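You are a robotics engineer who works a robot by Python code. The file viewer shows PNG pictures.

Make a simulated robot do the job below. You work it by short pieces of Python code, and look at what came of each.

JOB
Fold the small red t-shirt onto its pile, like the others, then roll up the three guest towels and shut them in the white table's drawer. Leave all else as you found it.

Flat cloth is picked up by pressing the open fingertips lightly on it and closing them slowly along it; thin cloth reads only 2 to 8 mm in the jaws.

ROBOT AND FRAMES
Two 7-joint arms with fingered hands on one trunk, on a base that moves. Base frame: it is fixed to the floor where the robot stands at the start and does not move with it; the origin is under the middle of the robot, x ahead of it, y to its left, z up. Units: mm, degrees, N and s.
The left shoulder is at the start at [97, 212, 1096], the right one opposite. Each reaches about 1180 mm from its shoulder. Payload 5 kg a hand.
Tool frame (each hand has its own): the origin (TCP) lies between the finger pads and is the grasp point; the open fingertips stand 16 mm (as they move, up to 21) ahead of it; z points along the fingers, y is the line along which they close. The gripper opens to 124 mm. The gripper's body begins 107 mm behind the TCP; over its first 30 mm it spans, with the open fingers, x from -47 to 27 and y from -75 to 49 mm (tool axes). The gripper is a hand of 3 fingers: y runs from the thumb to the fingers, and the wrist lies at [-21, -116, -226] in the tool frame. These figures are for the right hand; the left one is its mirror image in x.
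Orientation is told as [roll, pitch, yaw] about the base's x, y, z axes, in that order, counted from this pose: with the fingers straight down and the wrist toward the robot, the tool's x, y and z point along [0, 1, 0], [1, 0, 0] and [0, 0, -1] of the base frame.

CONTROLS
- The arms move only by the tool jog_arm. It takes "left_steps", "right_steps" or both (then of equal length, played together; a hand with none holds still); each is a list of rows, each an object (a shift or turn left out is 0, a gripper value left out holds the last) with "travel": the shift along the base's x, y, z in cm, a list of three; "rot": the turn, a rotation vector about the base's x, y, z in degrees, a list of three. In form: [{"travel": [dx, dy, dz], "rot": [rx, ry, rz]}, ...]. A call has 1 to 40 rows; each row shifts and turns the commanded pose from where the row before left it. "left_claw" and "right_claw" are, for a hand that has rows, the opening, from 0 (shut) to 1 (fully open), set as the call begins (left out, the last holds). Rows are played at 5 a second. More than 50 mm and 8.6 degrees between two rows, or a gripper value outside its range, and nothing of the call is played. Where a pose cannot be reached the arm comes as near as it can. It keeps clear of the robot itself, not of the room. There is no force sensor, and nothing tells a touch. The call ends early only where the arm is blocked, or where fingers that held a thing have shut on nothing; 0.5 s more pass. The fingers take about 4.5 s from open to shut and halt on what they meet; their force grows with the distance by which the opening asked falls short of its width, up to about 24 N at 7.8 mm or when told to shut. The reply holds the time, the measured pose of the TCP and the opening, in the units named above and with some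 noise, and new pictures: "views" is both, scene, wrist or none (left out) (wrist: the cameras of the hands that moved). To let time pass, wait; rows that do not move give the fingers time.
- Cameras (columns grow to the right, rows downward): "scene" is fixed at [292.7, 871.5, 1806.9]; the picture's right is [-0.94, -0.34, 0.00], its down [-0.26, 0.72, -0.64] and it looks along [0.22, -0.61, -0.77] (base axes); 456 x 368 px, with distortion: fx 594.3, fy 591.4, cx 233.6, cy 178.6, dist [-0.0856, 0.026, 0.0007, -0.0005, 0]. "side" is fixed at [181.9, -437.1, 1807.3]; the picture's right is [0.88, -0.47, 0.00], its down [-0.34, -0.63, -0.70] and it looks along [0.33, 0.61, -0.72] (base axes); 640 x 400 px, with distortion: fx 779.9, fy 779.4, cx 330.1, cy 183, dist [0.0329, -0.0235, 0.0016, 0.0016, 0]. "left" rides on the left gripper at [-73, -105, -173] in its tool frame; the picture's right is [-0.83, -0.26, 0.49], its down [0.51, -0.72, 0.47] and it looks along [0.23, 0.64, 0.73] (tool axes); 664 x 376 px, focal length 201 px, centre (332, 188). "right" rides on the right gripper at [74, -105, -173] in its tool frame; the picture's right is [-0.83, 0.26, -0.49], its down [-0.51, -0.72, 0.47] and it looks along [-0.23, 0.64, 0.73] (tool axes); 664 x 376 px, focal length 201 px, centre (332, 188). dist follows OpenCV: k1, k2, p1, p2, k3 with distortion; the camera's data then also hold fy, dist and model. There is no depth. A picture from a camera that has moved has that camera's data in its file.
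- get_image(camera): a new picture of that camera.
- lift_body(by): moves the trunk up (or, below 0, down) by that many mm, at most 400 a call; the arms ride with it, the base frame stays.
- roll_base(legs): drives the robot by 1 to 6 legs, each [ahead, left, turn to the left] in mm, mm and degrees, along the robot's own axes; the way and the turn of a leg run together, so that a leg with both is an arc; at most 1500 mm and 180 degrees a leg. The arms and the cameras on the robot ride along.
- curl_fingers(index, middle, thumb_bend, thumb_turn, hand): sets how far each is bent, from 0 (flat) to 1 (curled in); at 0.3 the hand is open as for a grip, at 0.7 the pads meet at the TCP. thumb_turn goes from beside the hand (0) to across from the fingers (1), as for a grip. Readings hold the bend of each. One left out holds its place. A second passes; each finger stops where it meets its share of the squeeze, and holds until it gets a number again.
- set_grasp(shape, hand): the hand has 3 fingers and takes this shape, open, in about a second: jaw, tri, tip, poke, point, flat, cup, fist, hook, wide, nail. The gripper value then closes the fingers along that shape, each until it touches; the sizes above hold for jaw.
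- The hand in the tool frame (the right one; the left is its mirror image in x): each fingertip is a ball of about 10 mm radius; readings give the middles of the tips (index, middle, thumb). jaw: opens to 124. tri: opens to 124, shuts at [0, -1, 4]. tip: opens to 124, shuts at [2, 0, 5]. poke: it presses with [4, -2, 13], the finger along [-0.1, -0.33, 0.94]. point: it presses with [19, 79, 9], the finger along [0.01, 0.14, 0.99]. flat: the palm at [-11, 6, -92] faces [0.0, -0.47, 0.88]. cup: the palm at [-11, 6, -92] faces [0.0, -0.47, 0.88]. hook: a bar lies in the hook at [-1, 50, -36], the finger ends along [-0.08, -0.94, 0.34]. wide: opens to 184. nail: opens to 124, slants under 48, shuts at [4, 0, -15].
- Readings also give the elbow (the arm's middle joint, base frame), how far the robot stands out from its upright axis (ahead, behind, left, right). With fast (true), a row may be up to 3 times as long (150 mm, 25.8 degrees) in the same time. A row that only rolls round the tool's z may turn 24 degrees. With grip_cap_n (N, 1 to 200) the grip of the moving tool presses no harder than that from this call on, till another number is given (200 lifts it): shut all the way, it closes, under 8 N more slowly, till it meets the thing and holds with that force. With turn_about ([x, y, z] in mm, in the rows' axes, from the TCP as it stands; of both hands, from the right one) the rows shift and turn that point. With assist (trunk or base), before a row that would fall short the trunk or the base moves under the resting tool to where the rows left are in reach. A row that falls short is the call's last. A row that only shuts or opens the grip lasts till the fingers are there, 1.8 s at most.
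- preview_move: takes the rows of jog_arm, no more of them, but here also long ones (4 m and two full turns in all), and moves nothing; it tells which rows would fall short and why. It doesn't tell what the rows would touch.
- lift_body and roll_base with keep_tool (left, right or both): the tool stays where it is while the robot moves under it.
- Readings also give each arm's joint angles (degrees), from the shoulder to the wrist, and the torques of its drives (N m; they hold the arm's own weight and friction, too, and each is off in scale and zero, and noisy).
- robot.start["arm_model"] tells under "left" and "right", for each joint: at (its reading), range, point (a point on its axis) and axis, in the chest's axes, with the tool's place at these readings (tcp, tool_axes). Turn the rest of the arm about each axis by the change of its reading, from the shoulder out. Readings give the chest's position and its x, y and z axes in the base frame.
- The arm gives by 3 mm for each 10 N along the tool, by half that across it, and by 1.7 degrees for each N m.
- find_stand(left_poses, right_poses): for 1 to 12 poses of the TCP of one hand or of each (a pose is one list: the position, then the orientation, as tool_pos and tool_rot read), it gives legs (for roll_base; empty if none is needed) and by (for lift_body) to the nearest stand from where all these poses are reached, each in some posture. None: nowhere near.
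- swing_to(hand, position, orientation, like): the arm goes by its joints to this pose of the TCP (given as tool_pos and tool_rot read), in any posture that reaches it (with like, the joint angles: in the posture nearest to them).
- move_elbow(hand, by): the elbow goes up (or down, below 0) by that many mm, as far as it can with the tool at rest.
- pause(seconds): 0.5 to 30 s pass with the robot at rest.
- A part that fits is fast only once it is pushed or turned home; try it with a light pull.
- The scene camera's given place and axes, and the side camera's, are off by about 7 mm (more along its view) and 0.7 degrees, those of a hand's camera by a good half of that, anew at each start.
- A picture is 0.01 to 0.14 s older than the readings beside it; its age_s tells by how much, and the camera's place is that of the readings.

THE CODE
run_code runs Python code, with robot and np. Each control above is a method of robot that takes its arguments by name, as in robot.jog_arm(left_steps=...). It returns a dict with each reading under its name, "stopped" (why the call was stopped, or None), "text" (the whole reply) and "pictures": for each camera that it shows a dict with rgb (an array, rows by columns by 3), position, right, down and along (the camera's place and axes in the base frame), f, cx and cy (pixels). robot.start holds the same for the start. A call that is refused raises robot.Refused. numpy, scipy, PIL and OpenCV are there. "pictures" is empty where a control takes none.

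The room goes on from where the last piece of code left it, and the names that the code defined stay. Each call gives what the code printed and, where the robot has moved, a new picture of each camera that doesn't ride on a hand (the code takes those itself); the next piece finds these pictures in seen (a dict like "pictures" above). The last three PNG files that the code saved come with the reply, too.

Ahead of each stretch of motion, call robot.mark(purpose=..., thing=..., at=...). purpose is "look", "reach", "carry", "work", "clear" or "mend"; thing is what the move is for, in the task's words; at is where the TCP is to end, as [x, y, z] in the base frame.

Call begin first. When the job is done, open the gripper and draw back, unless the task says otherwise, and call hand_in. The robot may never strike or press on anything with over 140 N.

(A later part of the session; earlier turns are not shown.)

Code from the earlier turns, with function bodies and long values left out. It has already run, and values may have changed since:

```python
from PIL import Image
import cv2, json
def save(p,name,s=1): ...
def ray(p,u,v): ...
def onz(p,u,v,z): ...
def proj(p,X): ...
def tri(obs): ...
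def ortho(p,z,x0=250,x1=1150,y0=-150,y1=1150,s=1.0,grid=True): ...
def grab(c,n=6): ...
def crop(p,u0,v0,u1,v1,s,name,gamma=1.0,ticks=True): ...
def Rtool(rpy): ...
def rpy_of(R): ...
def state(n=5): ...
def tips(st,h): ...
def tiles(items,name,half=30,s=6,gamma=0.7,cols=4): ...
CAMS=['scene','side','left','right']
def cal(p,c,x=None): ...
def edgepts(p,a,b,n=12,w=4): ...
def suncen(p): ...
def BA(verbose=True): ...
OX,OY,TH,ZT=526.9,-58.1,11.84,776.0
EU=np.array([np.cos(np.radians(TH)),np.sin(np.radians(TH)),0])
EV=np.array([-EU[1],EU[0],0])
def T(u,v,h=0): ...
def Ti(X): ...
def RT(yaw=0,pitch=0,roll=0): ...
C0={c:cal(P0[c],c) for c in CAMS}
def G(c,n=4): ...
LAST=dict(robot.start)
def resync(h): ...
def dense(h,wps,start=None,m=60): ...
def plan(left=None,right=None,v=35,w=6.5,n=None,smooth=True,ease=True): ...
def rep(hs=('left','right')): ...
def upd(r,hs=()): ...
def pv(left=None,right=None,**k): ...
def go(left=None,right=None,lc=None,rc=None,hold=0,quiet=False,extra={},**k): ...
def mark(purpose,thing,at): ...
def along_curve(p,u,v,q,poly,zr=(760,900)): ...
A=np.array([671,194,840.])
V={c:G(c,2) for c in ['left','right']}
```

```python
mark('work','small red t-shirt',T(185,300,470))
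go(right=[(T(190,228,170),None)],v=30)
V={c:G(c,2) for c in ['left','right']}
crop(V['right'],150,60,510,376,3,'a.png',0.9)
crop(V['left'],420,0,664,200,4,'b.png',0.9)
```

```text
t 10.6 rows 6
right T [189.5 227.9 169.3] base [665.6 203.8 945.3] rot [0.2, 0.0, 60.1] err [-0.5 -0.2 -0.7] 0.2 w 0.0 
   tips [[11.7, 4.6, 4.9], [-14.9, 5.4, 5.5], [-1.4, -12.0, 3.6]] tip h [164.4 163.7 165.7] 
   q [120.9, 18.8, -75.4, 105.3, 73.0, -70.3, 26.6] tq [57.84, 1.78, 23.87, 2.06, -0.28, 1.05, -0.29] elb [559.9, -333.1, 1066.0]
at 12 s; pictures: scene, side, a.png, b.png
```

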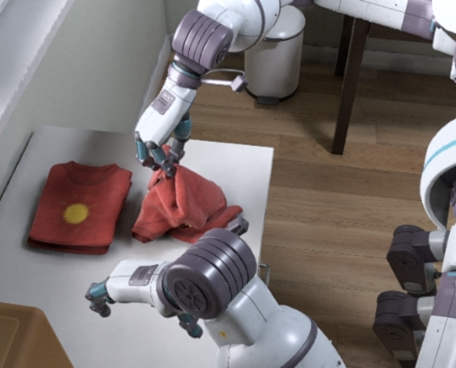

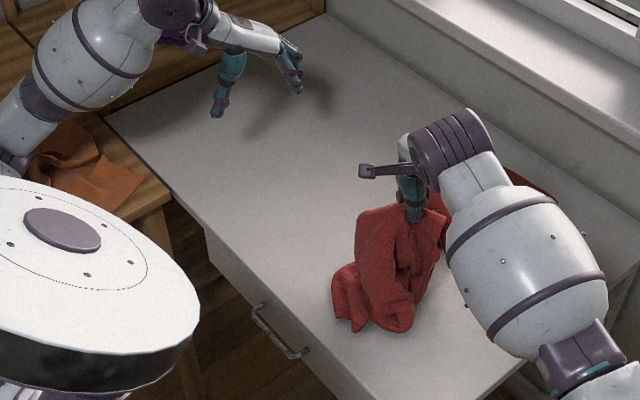

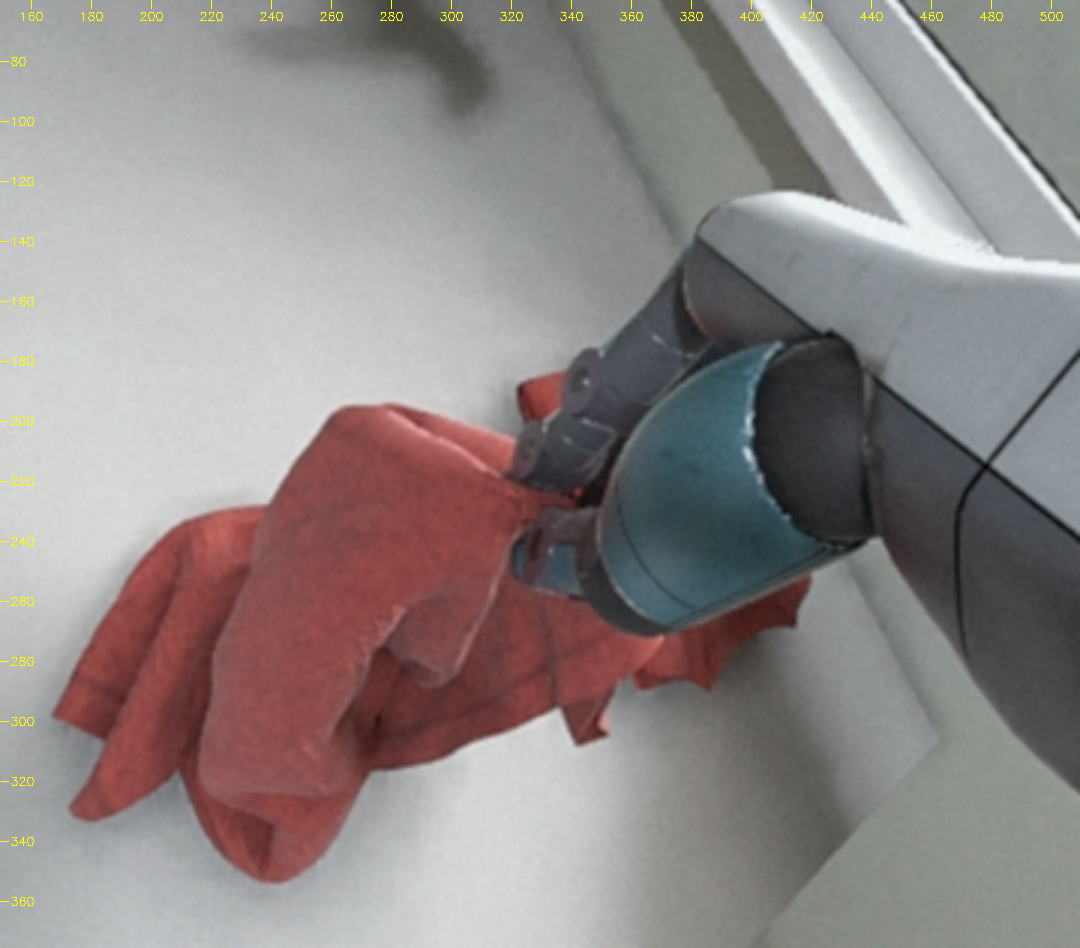

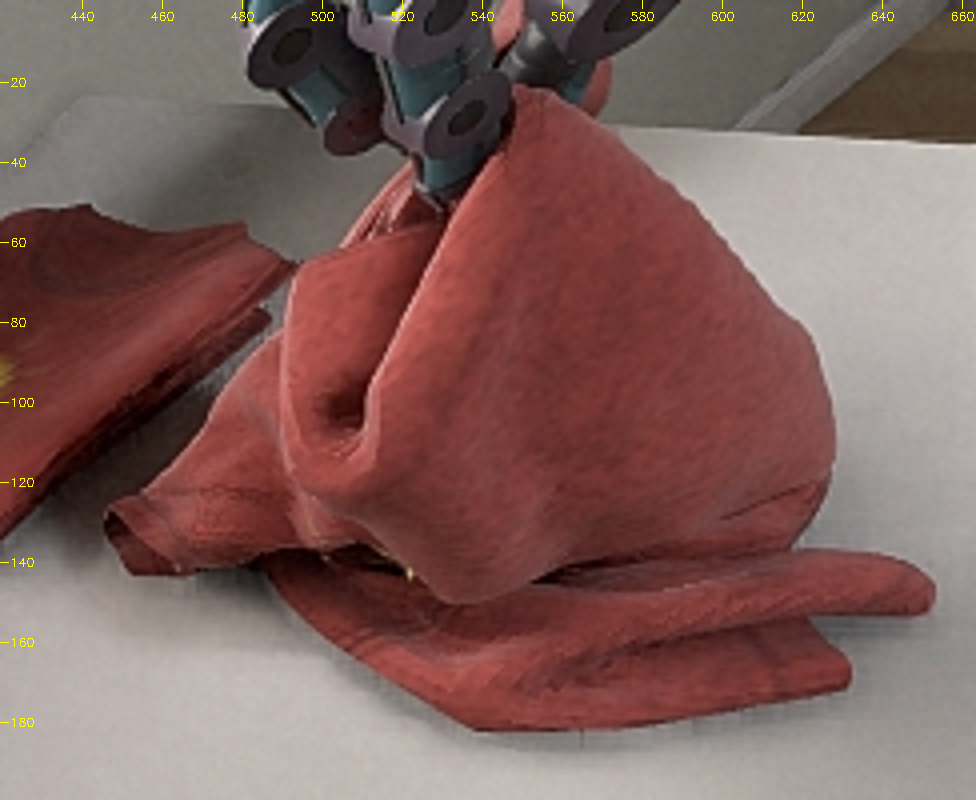

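```python
go(right=[(T(180,300,440),Rtool([0,-15,60]))],v=35)
V={c:G(c,3) for c in CAMS}
save(V['left'],'a.png',2);save(V['right'],'b.png',2)
crop(V['scene'],60,0,300,260,4,'c.png',0.9)
```

```text
t 14.4 rows 10
right T [180.  299.7 439.5] base [ 641.6  272.2 1215.5] rot [0.2, -15.1, 60.1] err [ 0.1 -0.2 -0.5] 0.3 w 0.0 
   tips [[8.8, 3.8, 5.6], [-14.9, 5.4, 5.5], [-3.6, -12.3, 4.6]] tip h [435.1 435.5 431.8] 
   q [135.3, 11.4, -62.2, 98.6, 78.5, -72.2, 30.7] tq [56.38, 5.2, 22.65, -2.29, -0.79, 1.38, -0.17] elb [563.1, -275.9, 1192.1]
at 16 s; pictures: scene, side, a.png, b.png, c.png
```

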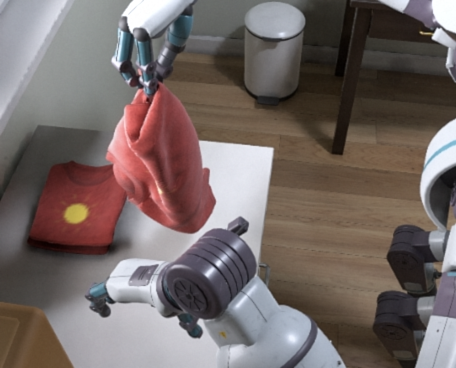

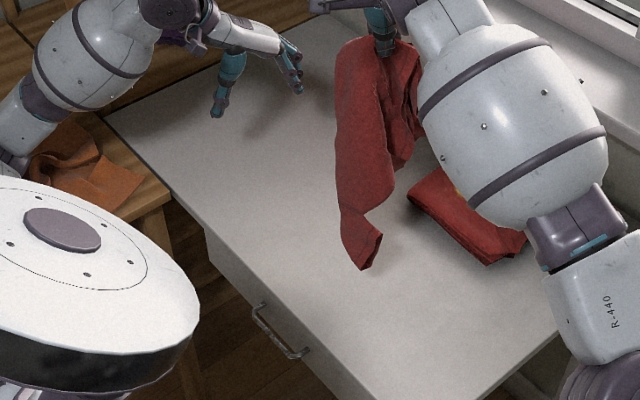

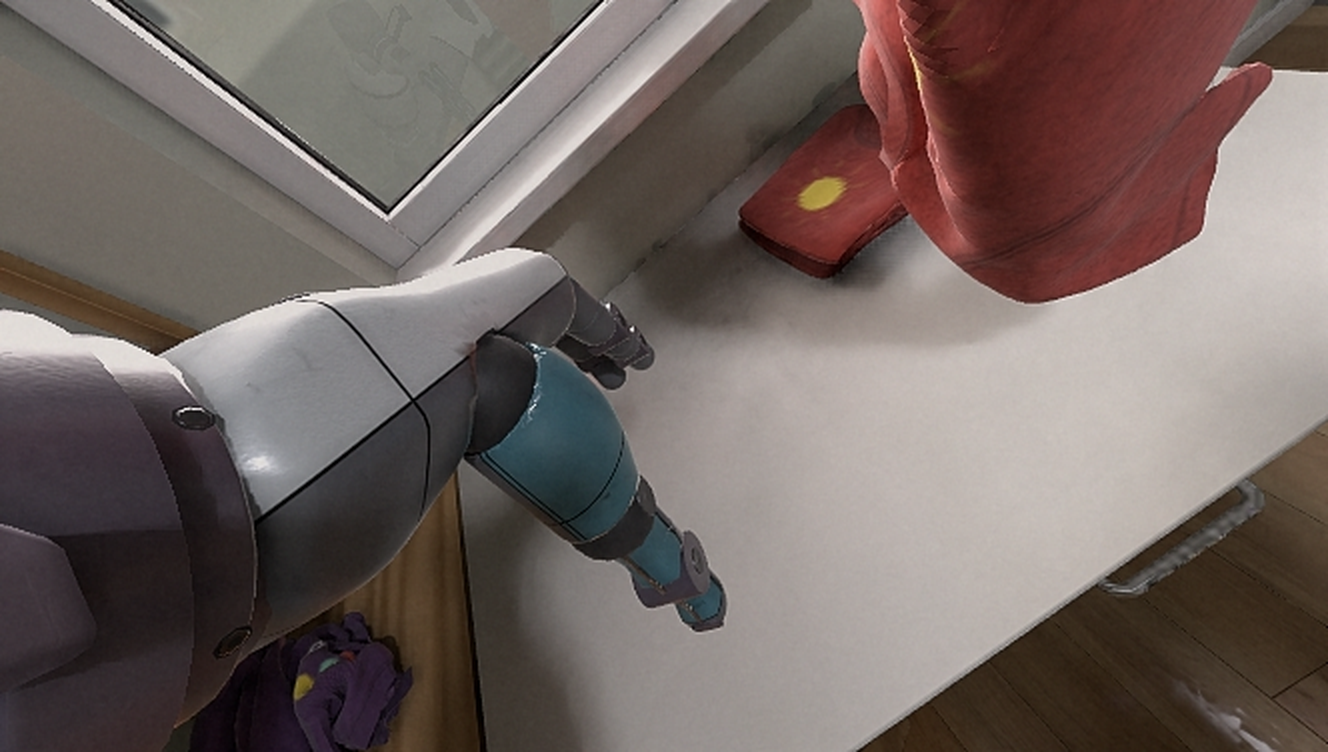

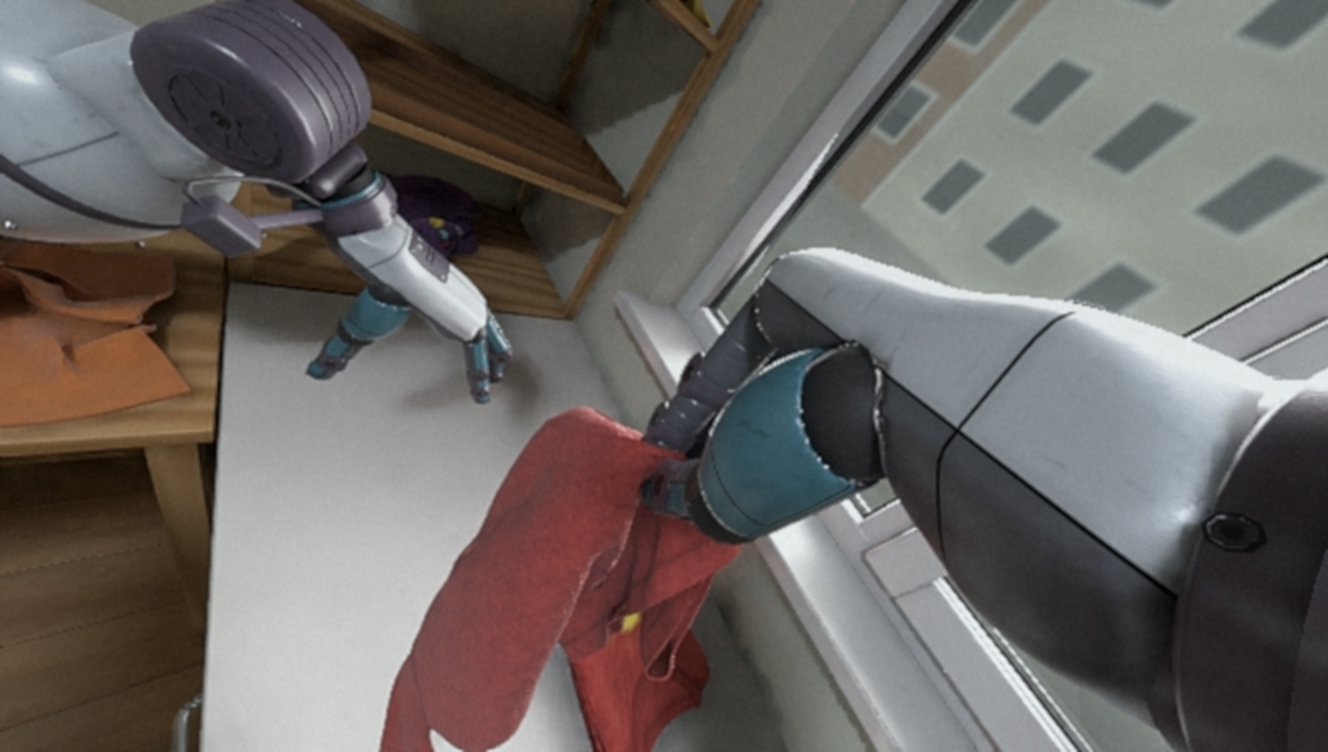

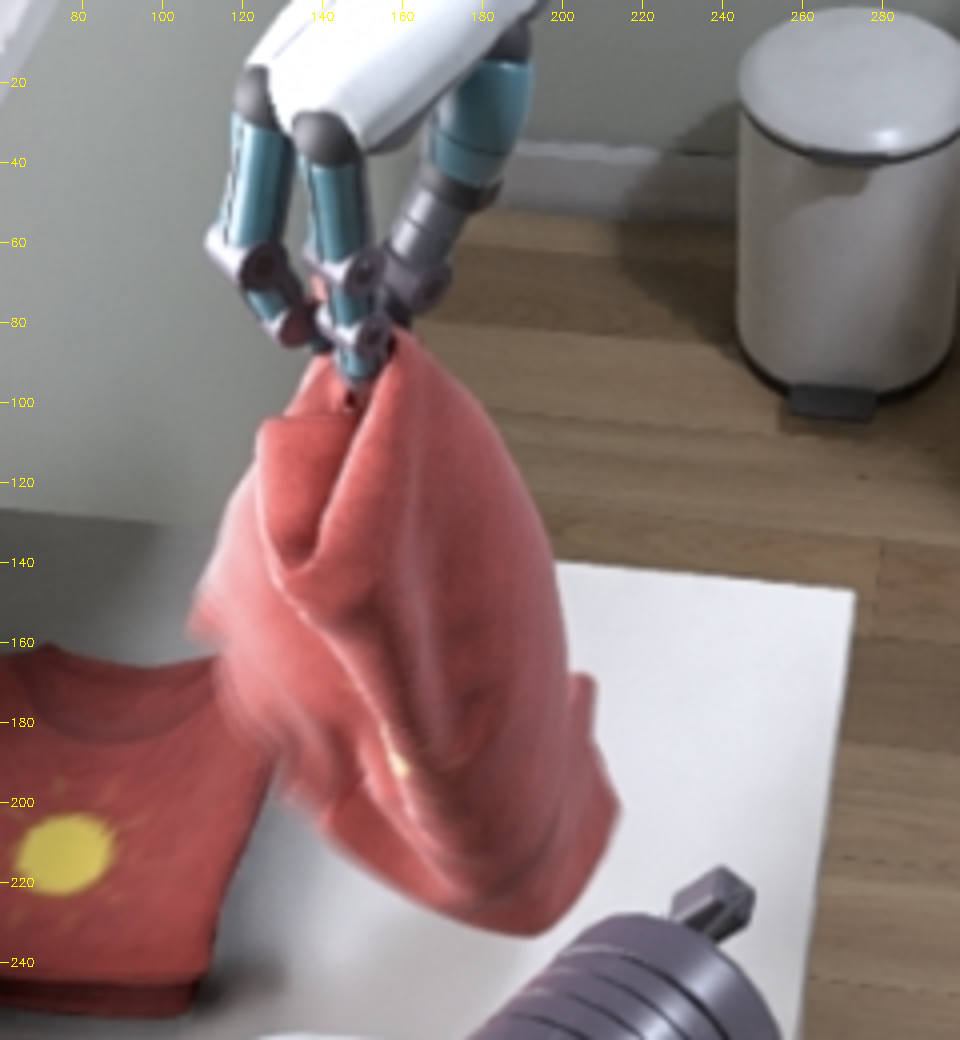

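```python
V={c:G(c,4) for c in CAMS}
crop(V['left'],400,0,664,180,5,'a.png',0.7)
crop(V['right'],170,180,400,376,5,'b.png',0.7)
a=V['side']['rgb'][20:290,320:450];b=V['scene']['rgb'][0:270,90:230]
im=np.hstack([(255*(a/255.)**.6).astype(np.uint8),b])
Image.fromarray(im).resize((im.shape[1]*5,im.shape[0]*5),Image.BICUBIC).save('c.png')
```

```text
at 16 s; pictures: a.png, b.png, c.png
```

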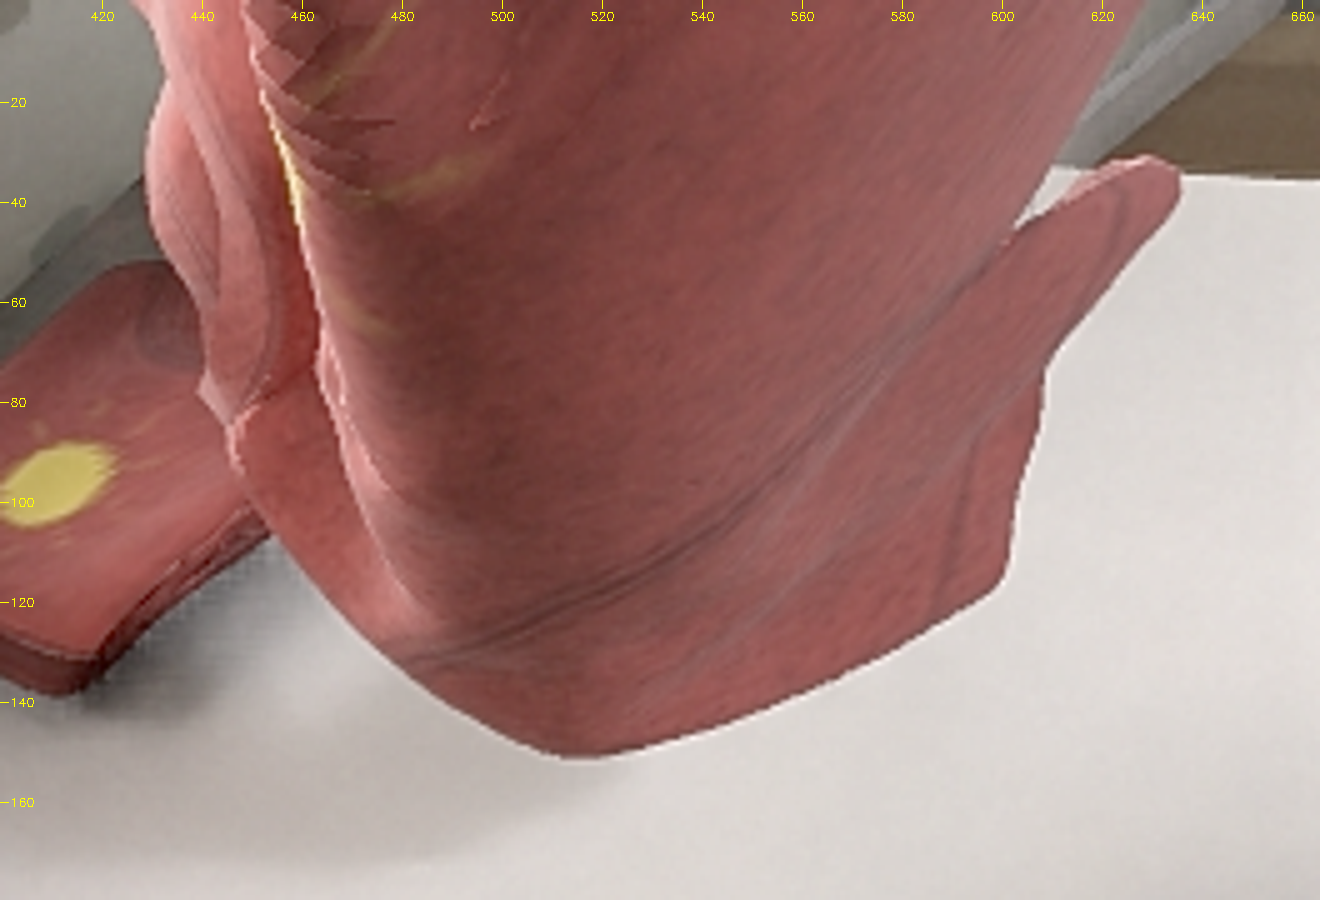

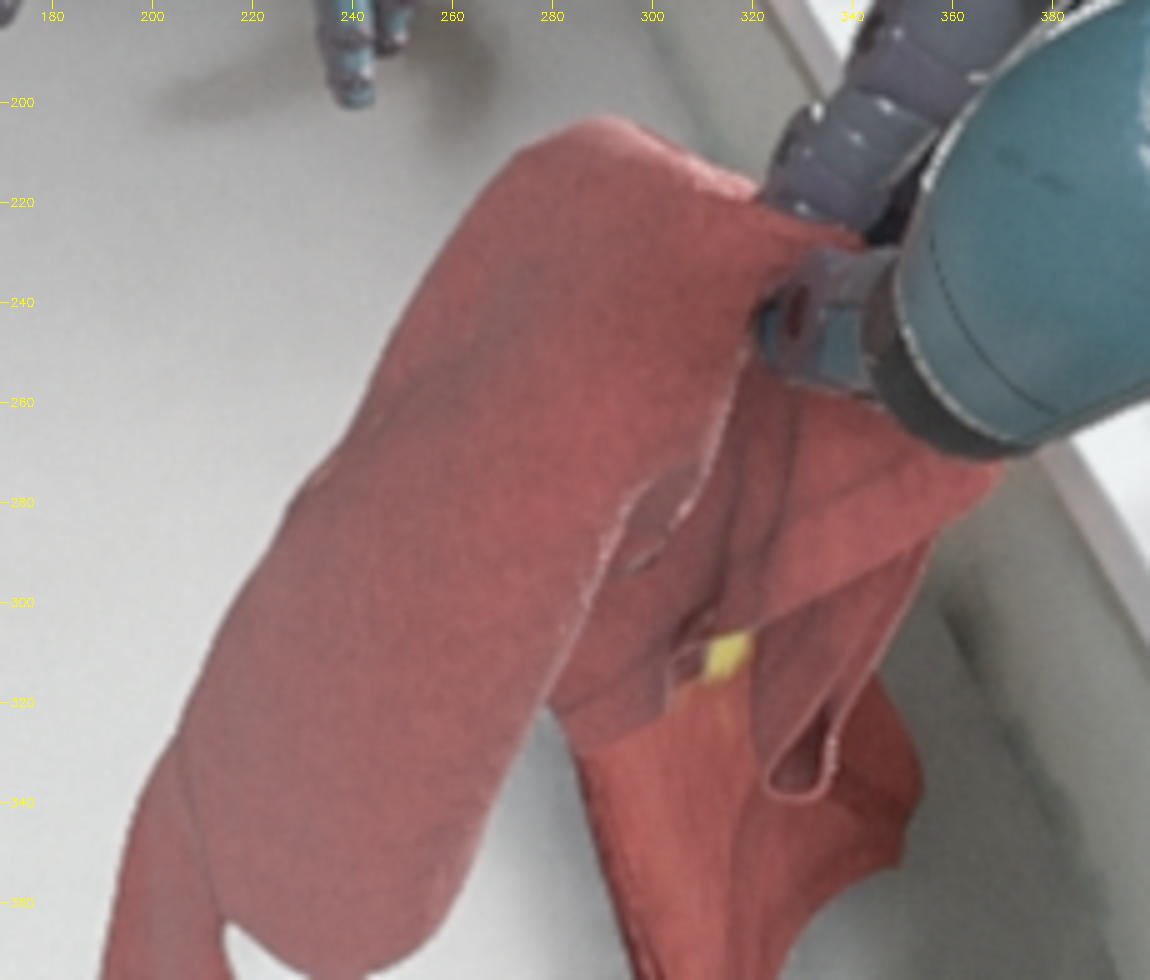

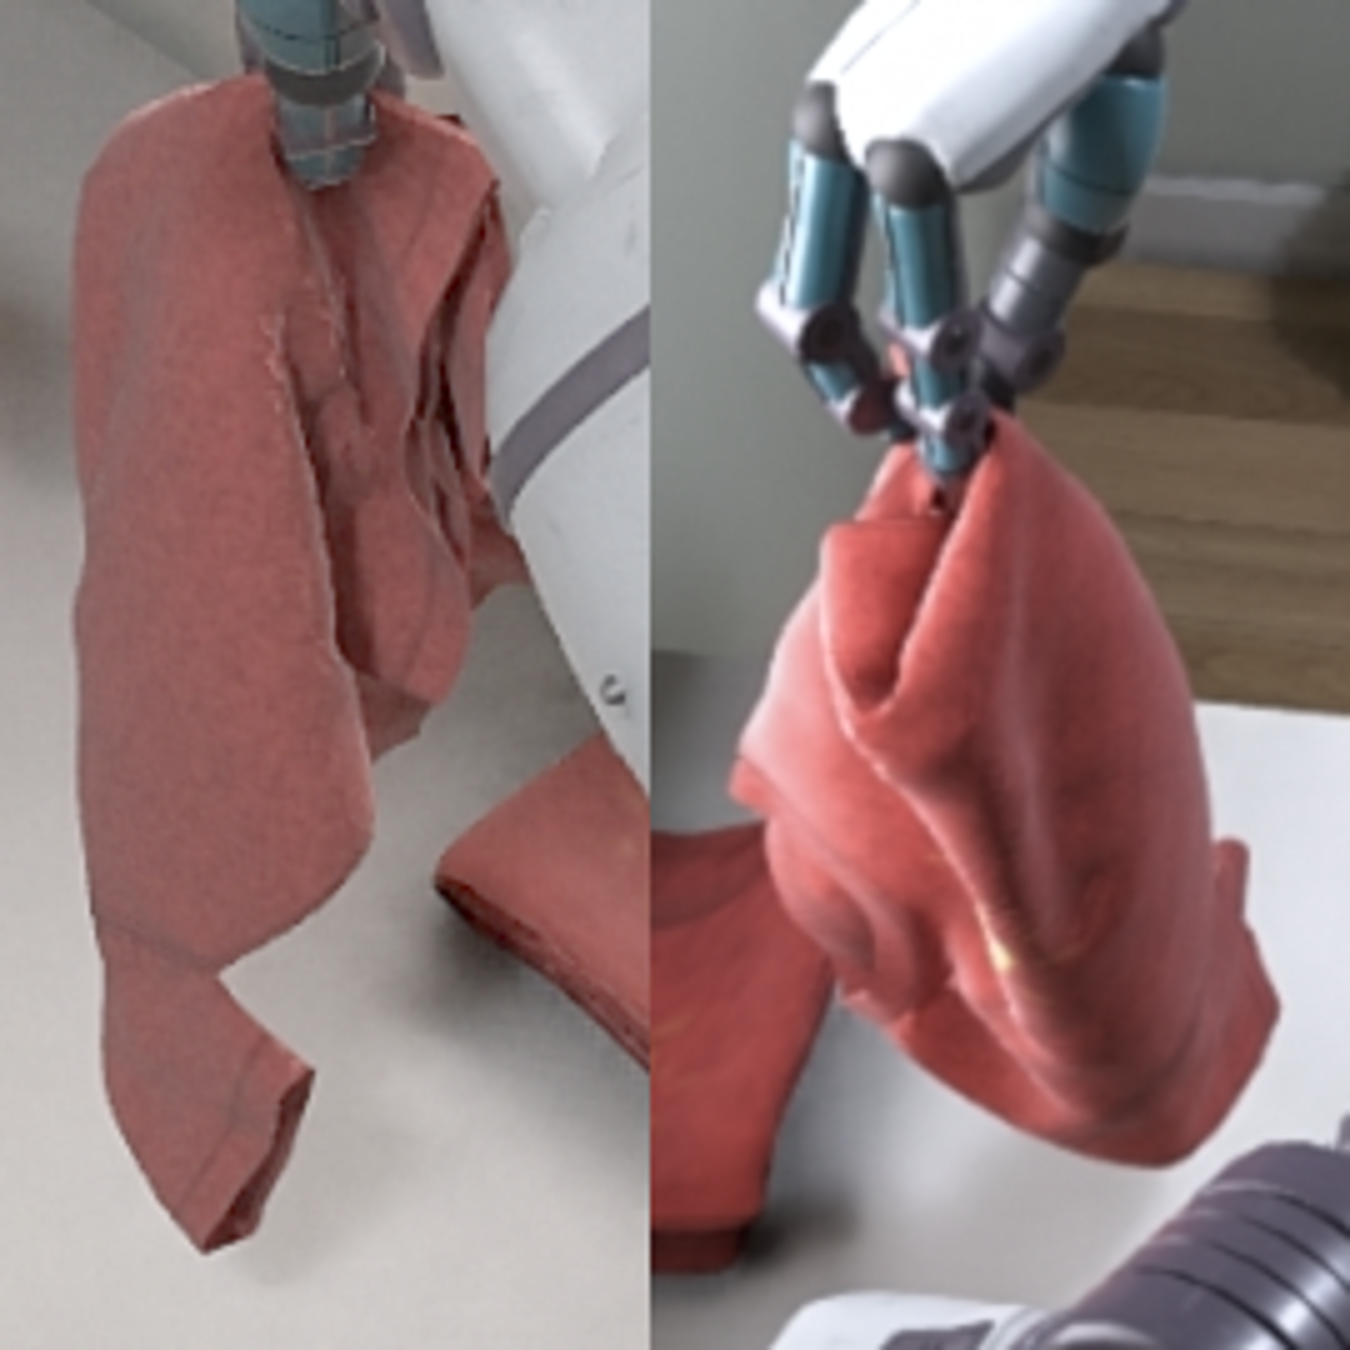

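```python
def tt(n,obs):
    X,e=tri([(V[c],u,v) for c,u,v in obs]);print(n,Ti(X).round(0),X,e);return X
S1=tt('shoulder seam',[('left',480,132),('scene',172,226)])
tt('bulge',[('left',515,151),('scene',192,232)])
tt('collar',[('left',446,88),('scene',138,203)])
tt('collar2',[('left',440,78),('scene',128,199)])
tt('slv top',[('left',600,115),('scene',215.5,201),('side',361,270)])
tt('slv bot',[('left',633,33),('scene',208,168),('side',382.5,234)])
tt('armpit',[('left',603,45),('side',364,214)])
tt('hem c',[('right',328,338),('side',419,125)])
tt('other slv',[('right',349,352),('side',427,135)])
for n,X in [('chest',LAST['chest position']),('lcam',V['left']['position']),('rcam',V['right']['position'])]: print(n,Ti(X).round(0))
# side table and shelf
V1=dict(V)
print('side table corner',Ti(tri([(C0['side'],170,190.5),(V['right'],106,215.5)])[0]),tri([(C0['side'],170,190.5),(V['right'],106,215.5)]))
print('towel corner',Ti(tri([(C0['side'],144,176.5),(V['right'],95,195.5)])[0]))
```

```text
shoulder seam [166. 334. 107.] [621.3 302.7 883.1] [2.7, 2.7]
bulge [135. 307.  57.] [596.6 269.8 833.2] [1.1, 1.1]
collar [232. 319. 146.] [688.6 302.1 922.5] [4.1, 4.1]
collar2 [253. 311. 148.] [710.4 298.6 924.4] [2.0, 2.0]
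slv top [ 99. 238.  79.] [574.5 195.4 855.2] [0.8, 0.1, 0.7]
slv bot [117. 222. 161.] [596.3 182.8 937. ] [1.3, 3.4, 4.2]
armpit [119. 259. 175.] [590.1 220.2 951. ] [0.1, 0.1]
hem c [183. 222. 346.] [ 660.1  196.3 1121.8] [6.7, 6.7]
other slv [185. 202. 351.] [ 666.6  177.1 1126.7] [16.1, 16.1]
chest [-425.  148.  332.]
lcam [ 26. 512. 367.]
rcam [ 37. 245. 573.]
side table corner [ -2.63601675 647.82370396  -6.4       ] (array([391.4, 575.4, 769.6]), [1.6, 1.6])
towel corner [-22.08616484 705.64464947  -2.7       ]
at 16 s; pictures: none, as the robot has not moved
```

```python
def orthoT(p,h,u0=-50,u1=620,v0=-20,v1=950,s=1.3,gamma=0.8,step=50):
    us=np.arange(u1,u0,-1/s);vs=np.arange(v1,v0,-1/s)
    Vv,U=np.meshgrid(vs,us)
    W=np.array([OX,OY,ZT+h])+U.ravel()[:,None]*EU+Vv.ravel()[:,None]*EV
    uv=proj(p,W);c=W-p['position'];ang=(c@p['along'])/np.linalg.norm(c,axis=1)
    uv[ang<(0.8 if 'dist' in p else 0.2)]=-10
    uv=uv.astype(np.float32)
    im=cv2.remap(p['rgb'],uv[:,0].reshape(U.shape),uv[:,1].reshape(U.shape),cv2.INTER_CUBIC)
    im=np.ascontiguousarray((255*(im/255.)**gamma).astype(np.uint8))
    ov=im.copy()
    for x in range(int(np.ceil(u0/step)*step),int(u1)+1,step):
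        r=int(round((u1-x)*s));cv2.line(ov,(0,r),(im.shape[1],r),(0,255,255),1)
    for y in range(int(np.ceil(v0/step)*step),int(v1)+1,step):
        c=int(round((v1-y)*s));cv2.line(ov,(c,0),(c,im.shape[0]),(0,255,255),1)
    im=cv2.addWeighted(im,0.8,ov,0.2,0)
    for x in range(int(np.ceil(u0/step)*step),int(u1)+1,step): cv2.putText(im,str(x),(2,int((u1-x)*s)-2),0,0.42,(255,255,0),1)
    for y in range(int(np.ceil(v0/step)*step),int(v1)+1,step): cv2.putText(im,str(y),(int((v1-y)*s)+2,12),0,0.42,(255,255,0),1)
    return im
def so(p,h,name,**k): Image.fromarray(orthoT(p,h,**k)).save(name)
so(V['side'],-3,'a.png',u0=-500,u1=650,v0=400,v1=1500,s=0.9,step=100,gamma=0.6)
so(V['right'],-3,'b.png',u0=-500,u1=650,v0=400,v1=1500,s=0.9,step=100,gamma=0.6)
crop(V['scene'],330,100,456,368,4,'c.png',0.6)
```

```text
at 16 s; pictures: a.png, b.png, c.png
```

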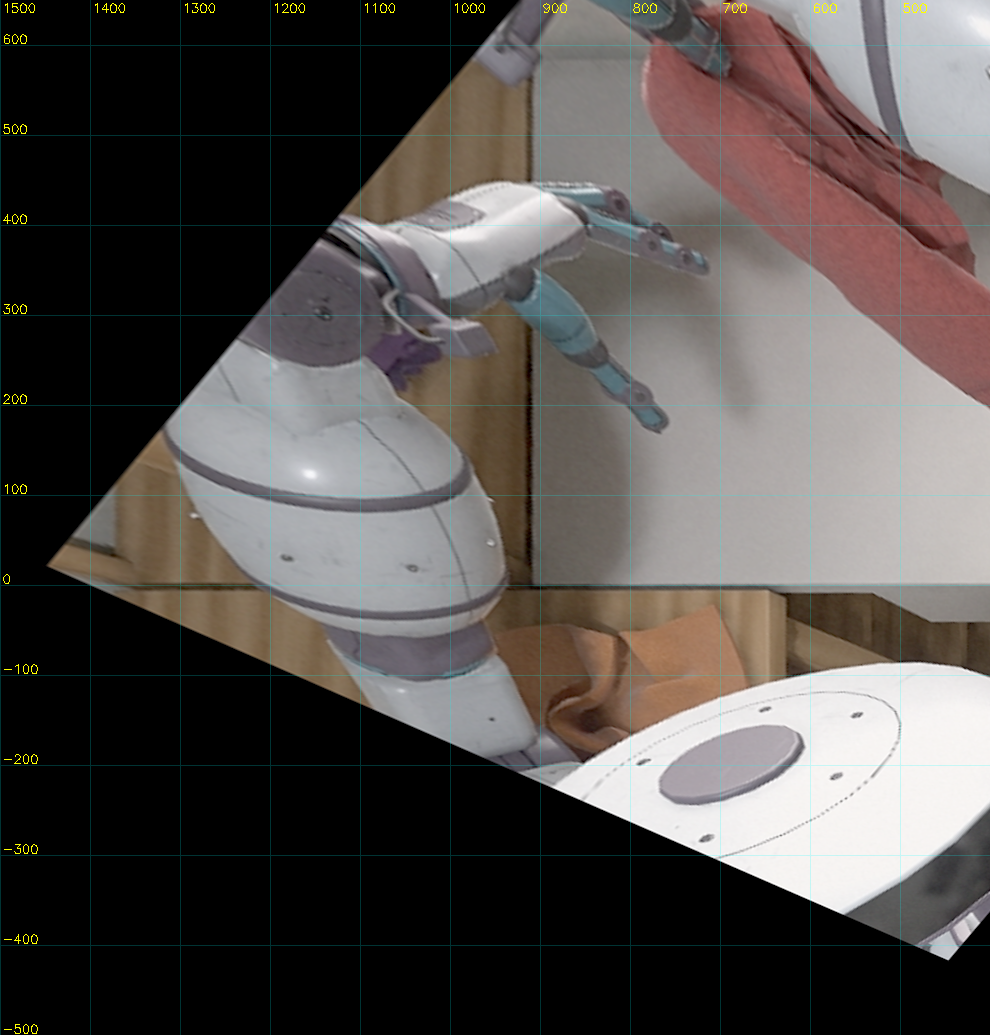

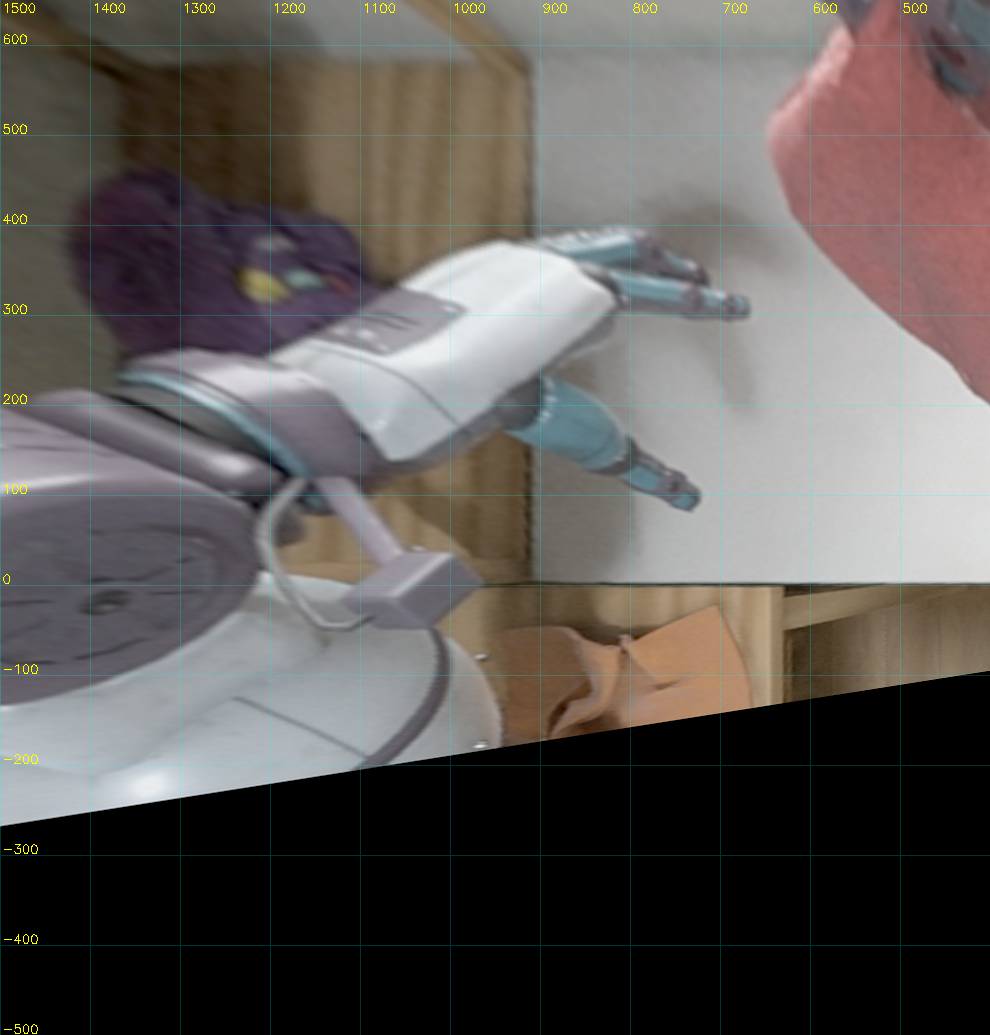

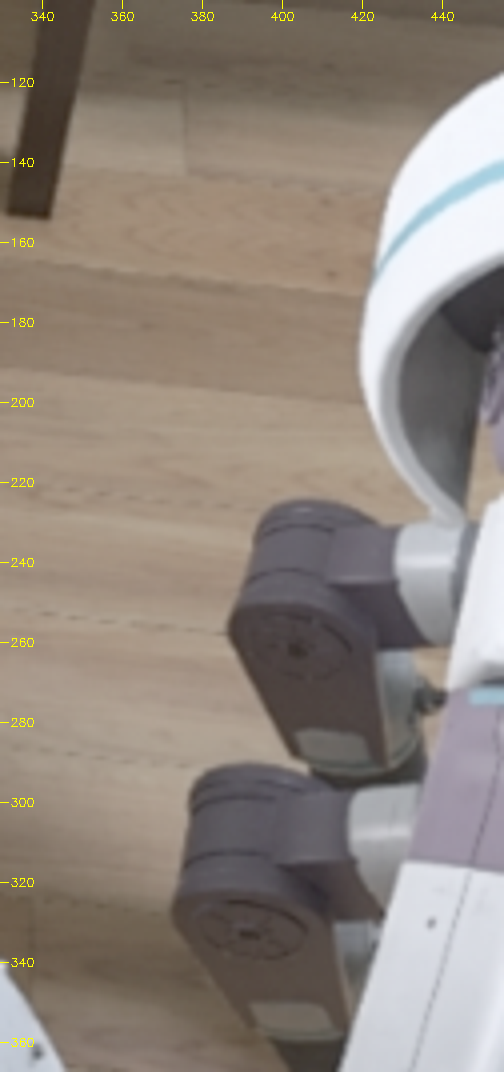

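```python
mark('work','small red t-shirt',T(190,330,440))
go(right=[(T(190,320,440),Rtool([0,-15,92]))],v=30,w=5)
V={c:G(c,3) for c in CAMS}
save(V['right'],'a.png',2)
so(V['right'],-3,'b.png',u0=-700,u1=650,v0=300,v1=1600,s=0.75,step=100,gamma=0.6)
save(V['left'],'c.png',1.5)
```

```text
t 18.1 rows 8
right T [190.6 320.  438.9] base [ 647.8  294.2 1214.9] rot [0.0, -15.2, 92.1] err [ 0.6  0.1 -1.1] 0.2 w 0.0 
   tips [[8.8, 3.8, 5.6], [-14.9, 5.4, 5.5], [-3.6, -12.3, 4.6]] tip h [434.5 435.  431.2] 
   q [129.5, 4.9, -55.2, 83.2, 100.3, -74.1, -10.7] tq [62.27, 3.15, 21.72, 1.71, 0.39, 1.35, -0.21] elb [574.0, -222.9, 1147.1]
at 19 s; pictures: scene, side, a.png, b.png, c.png
```

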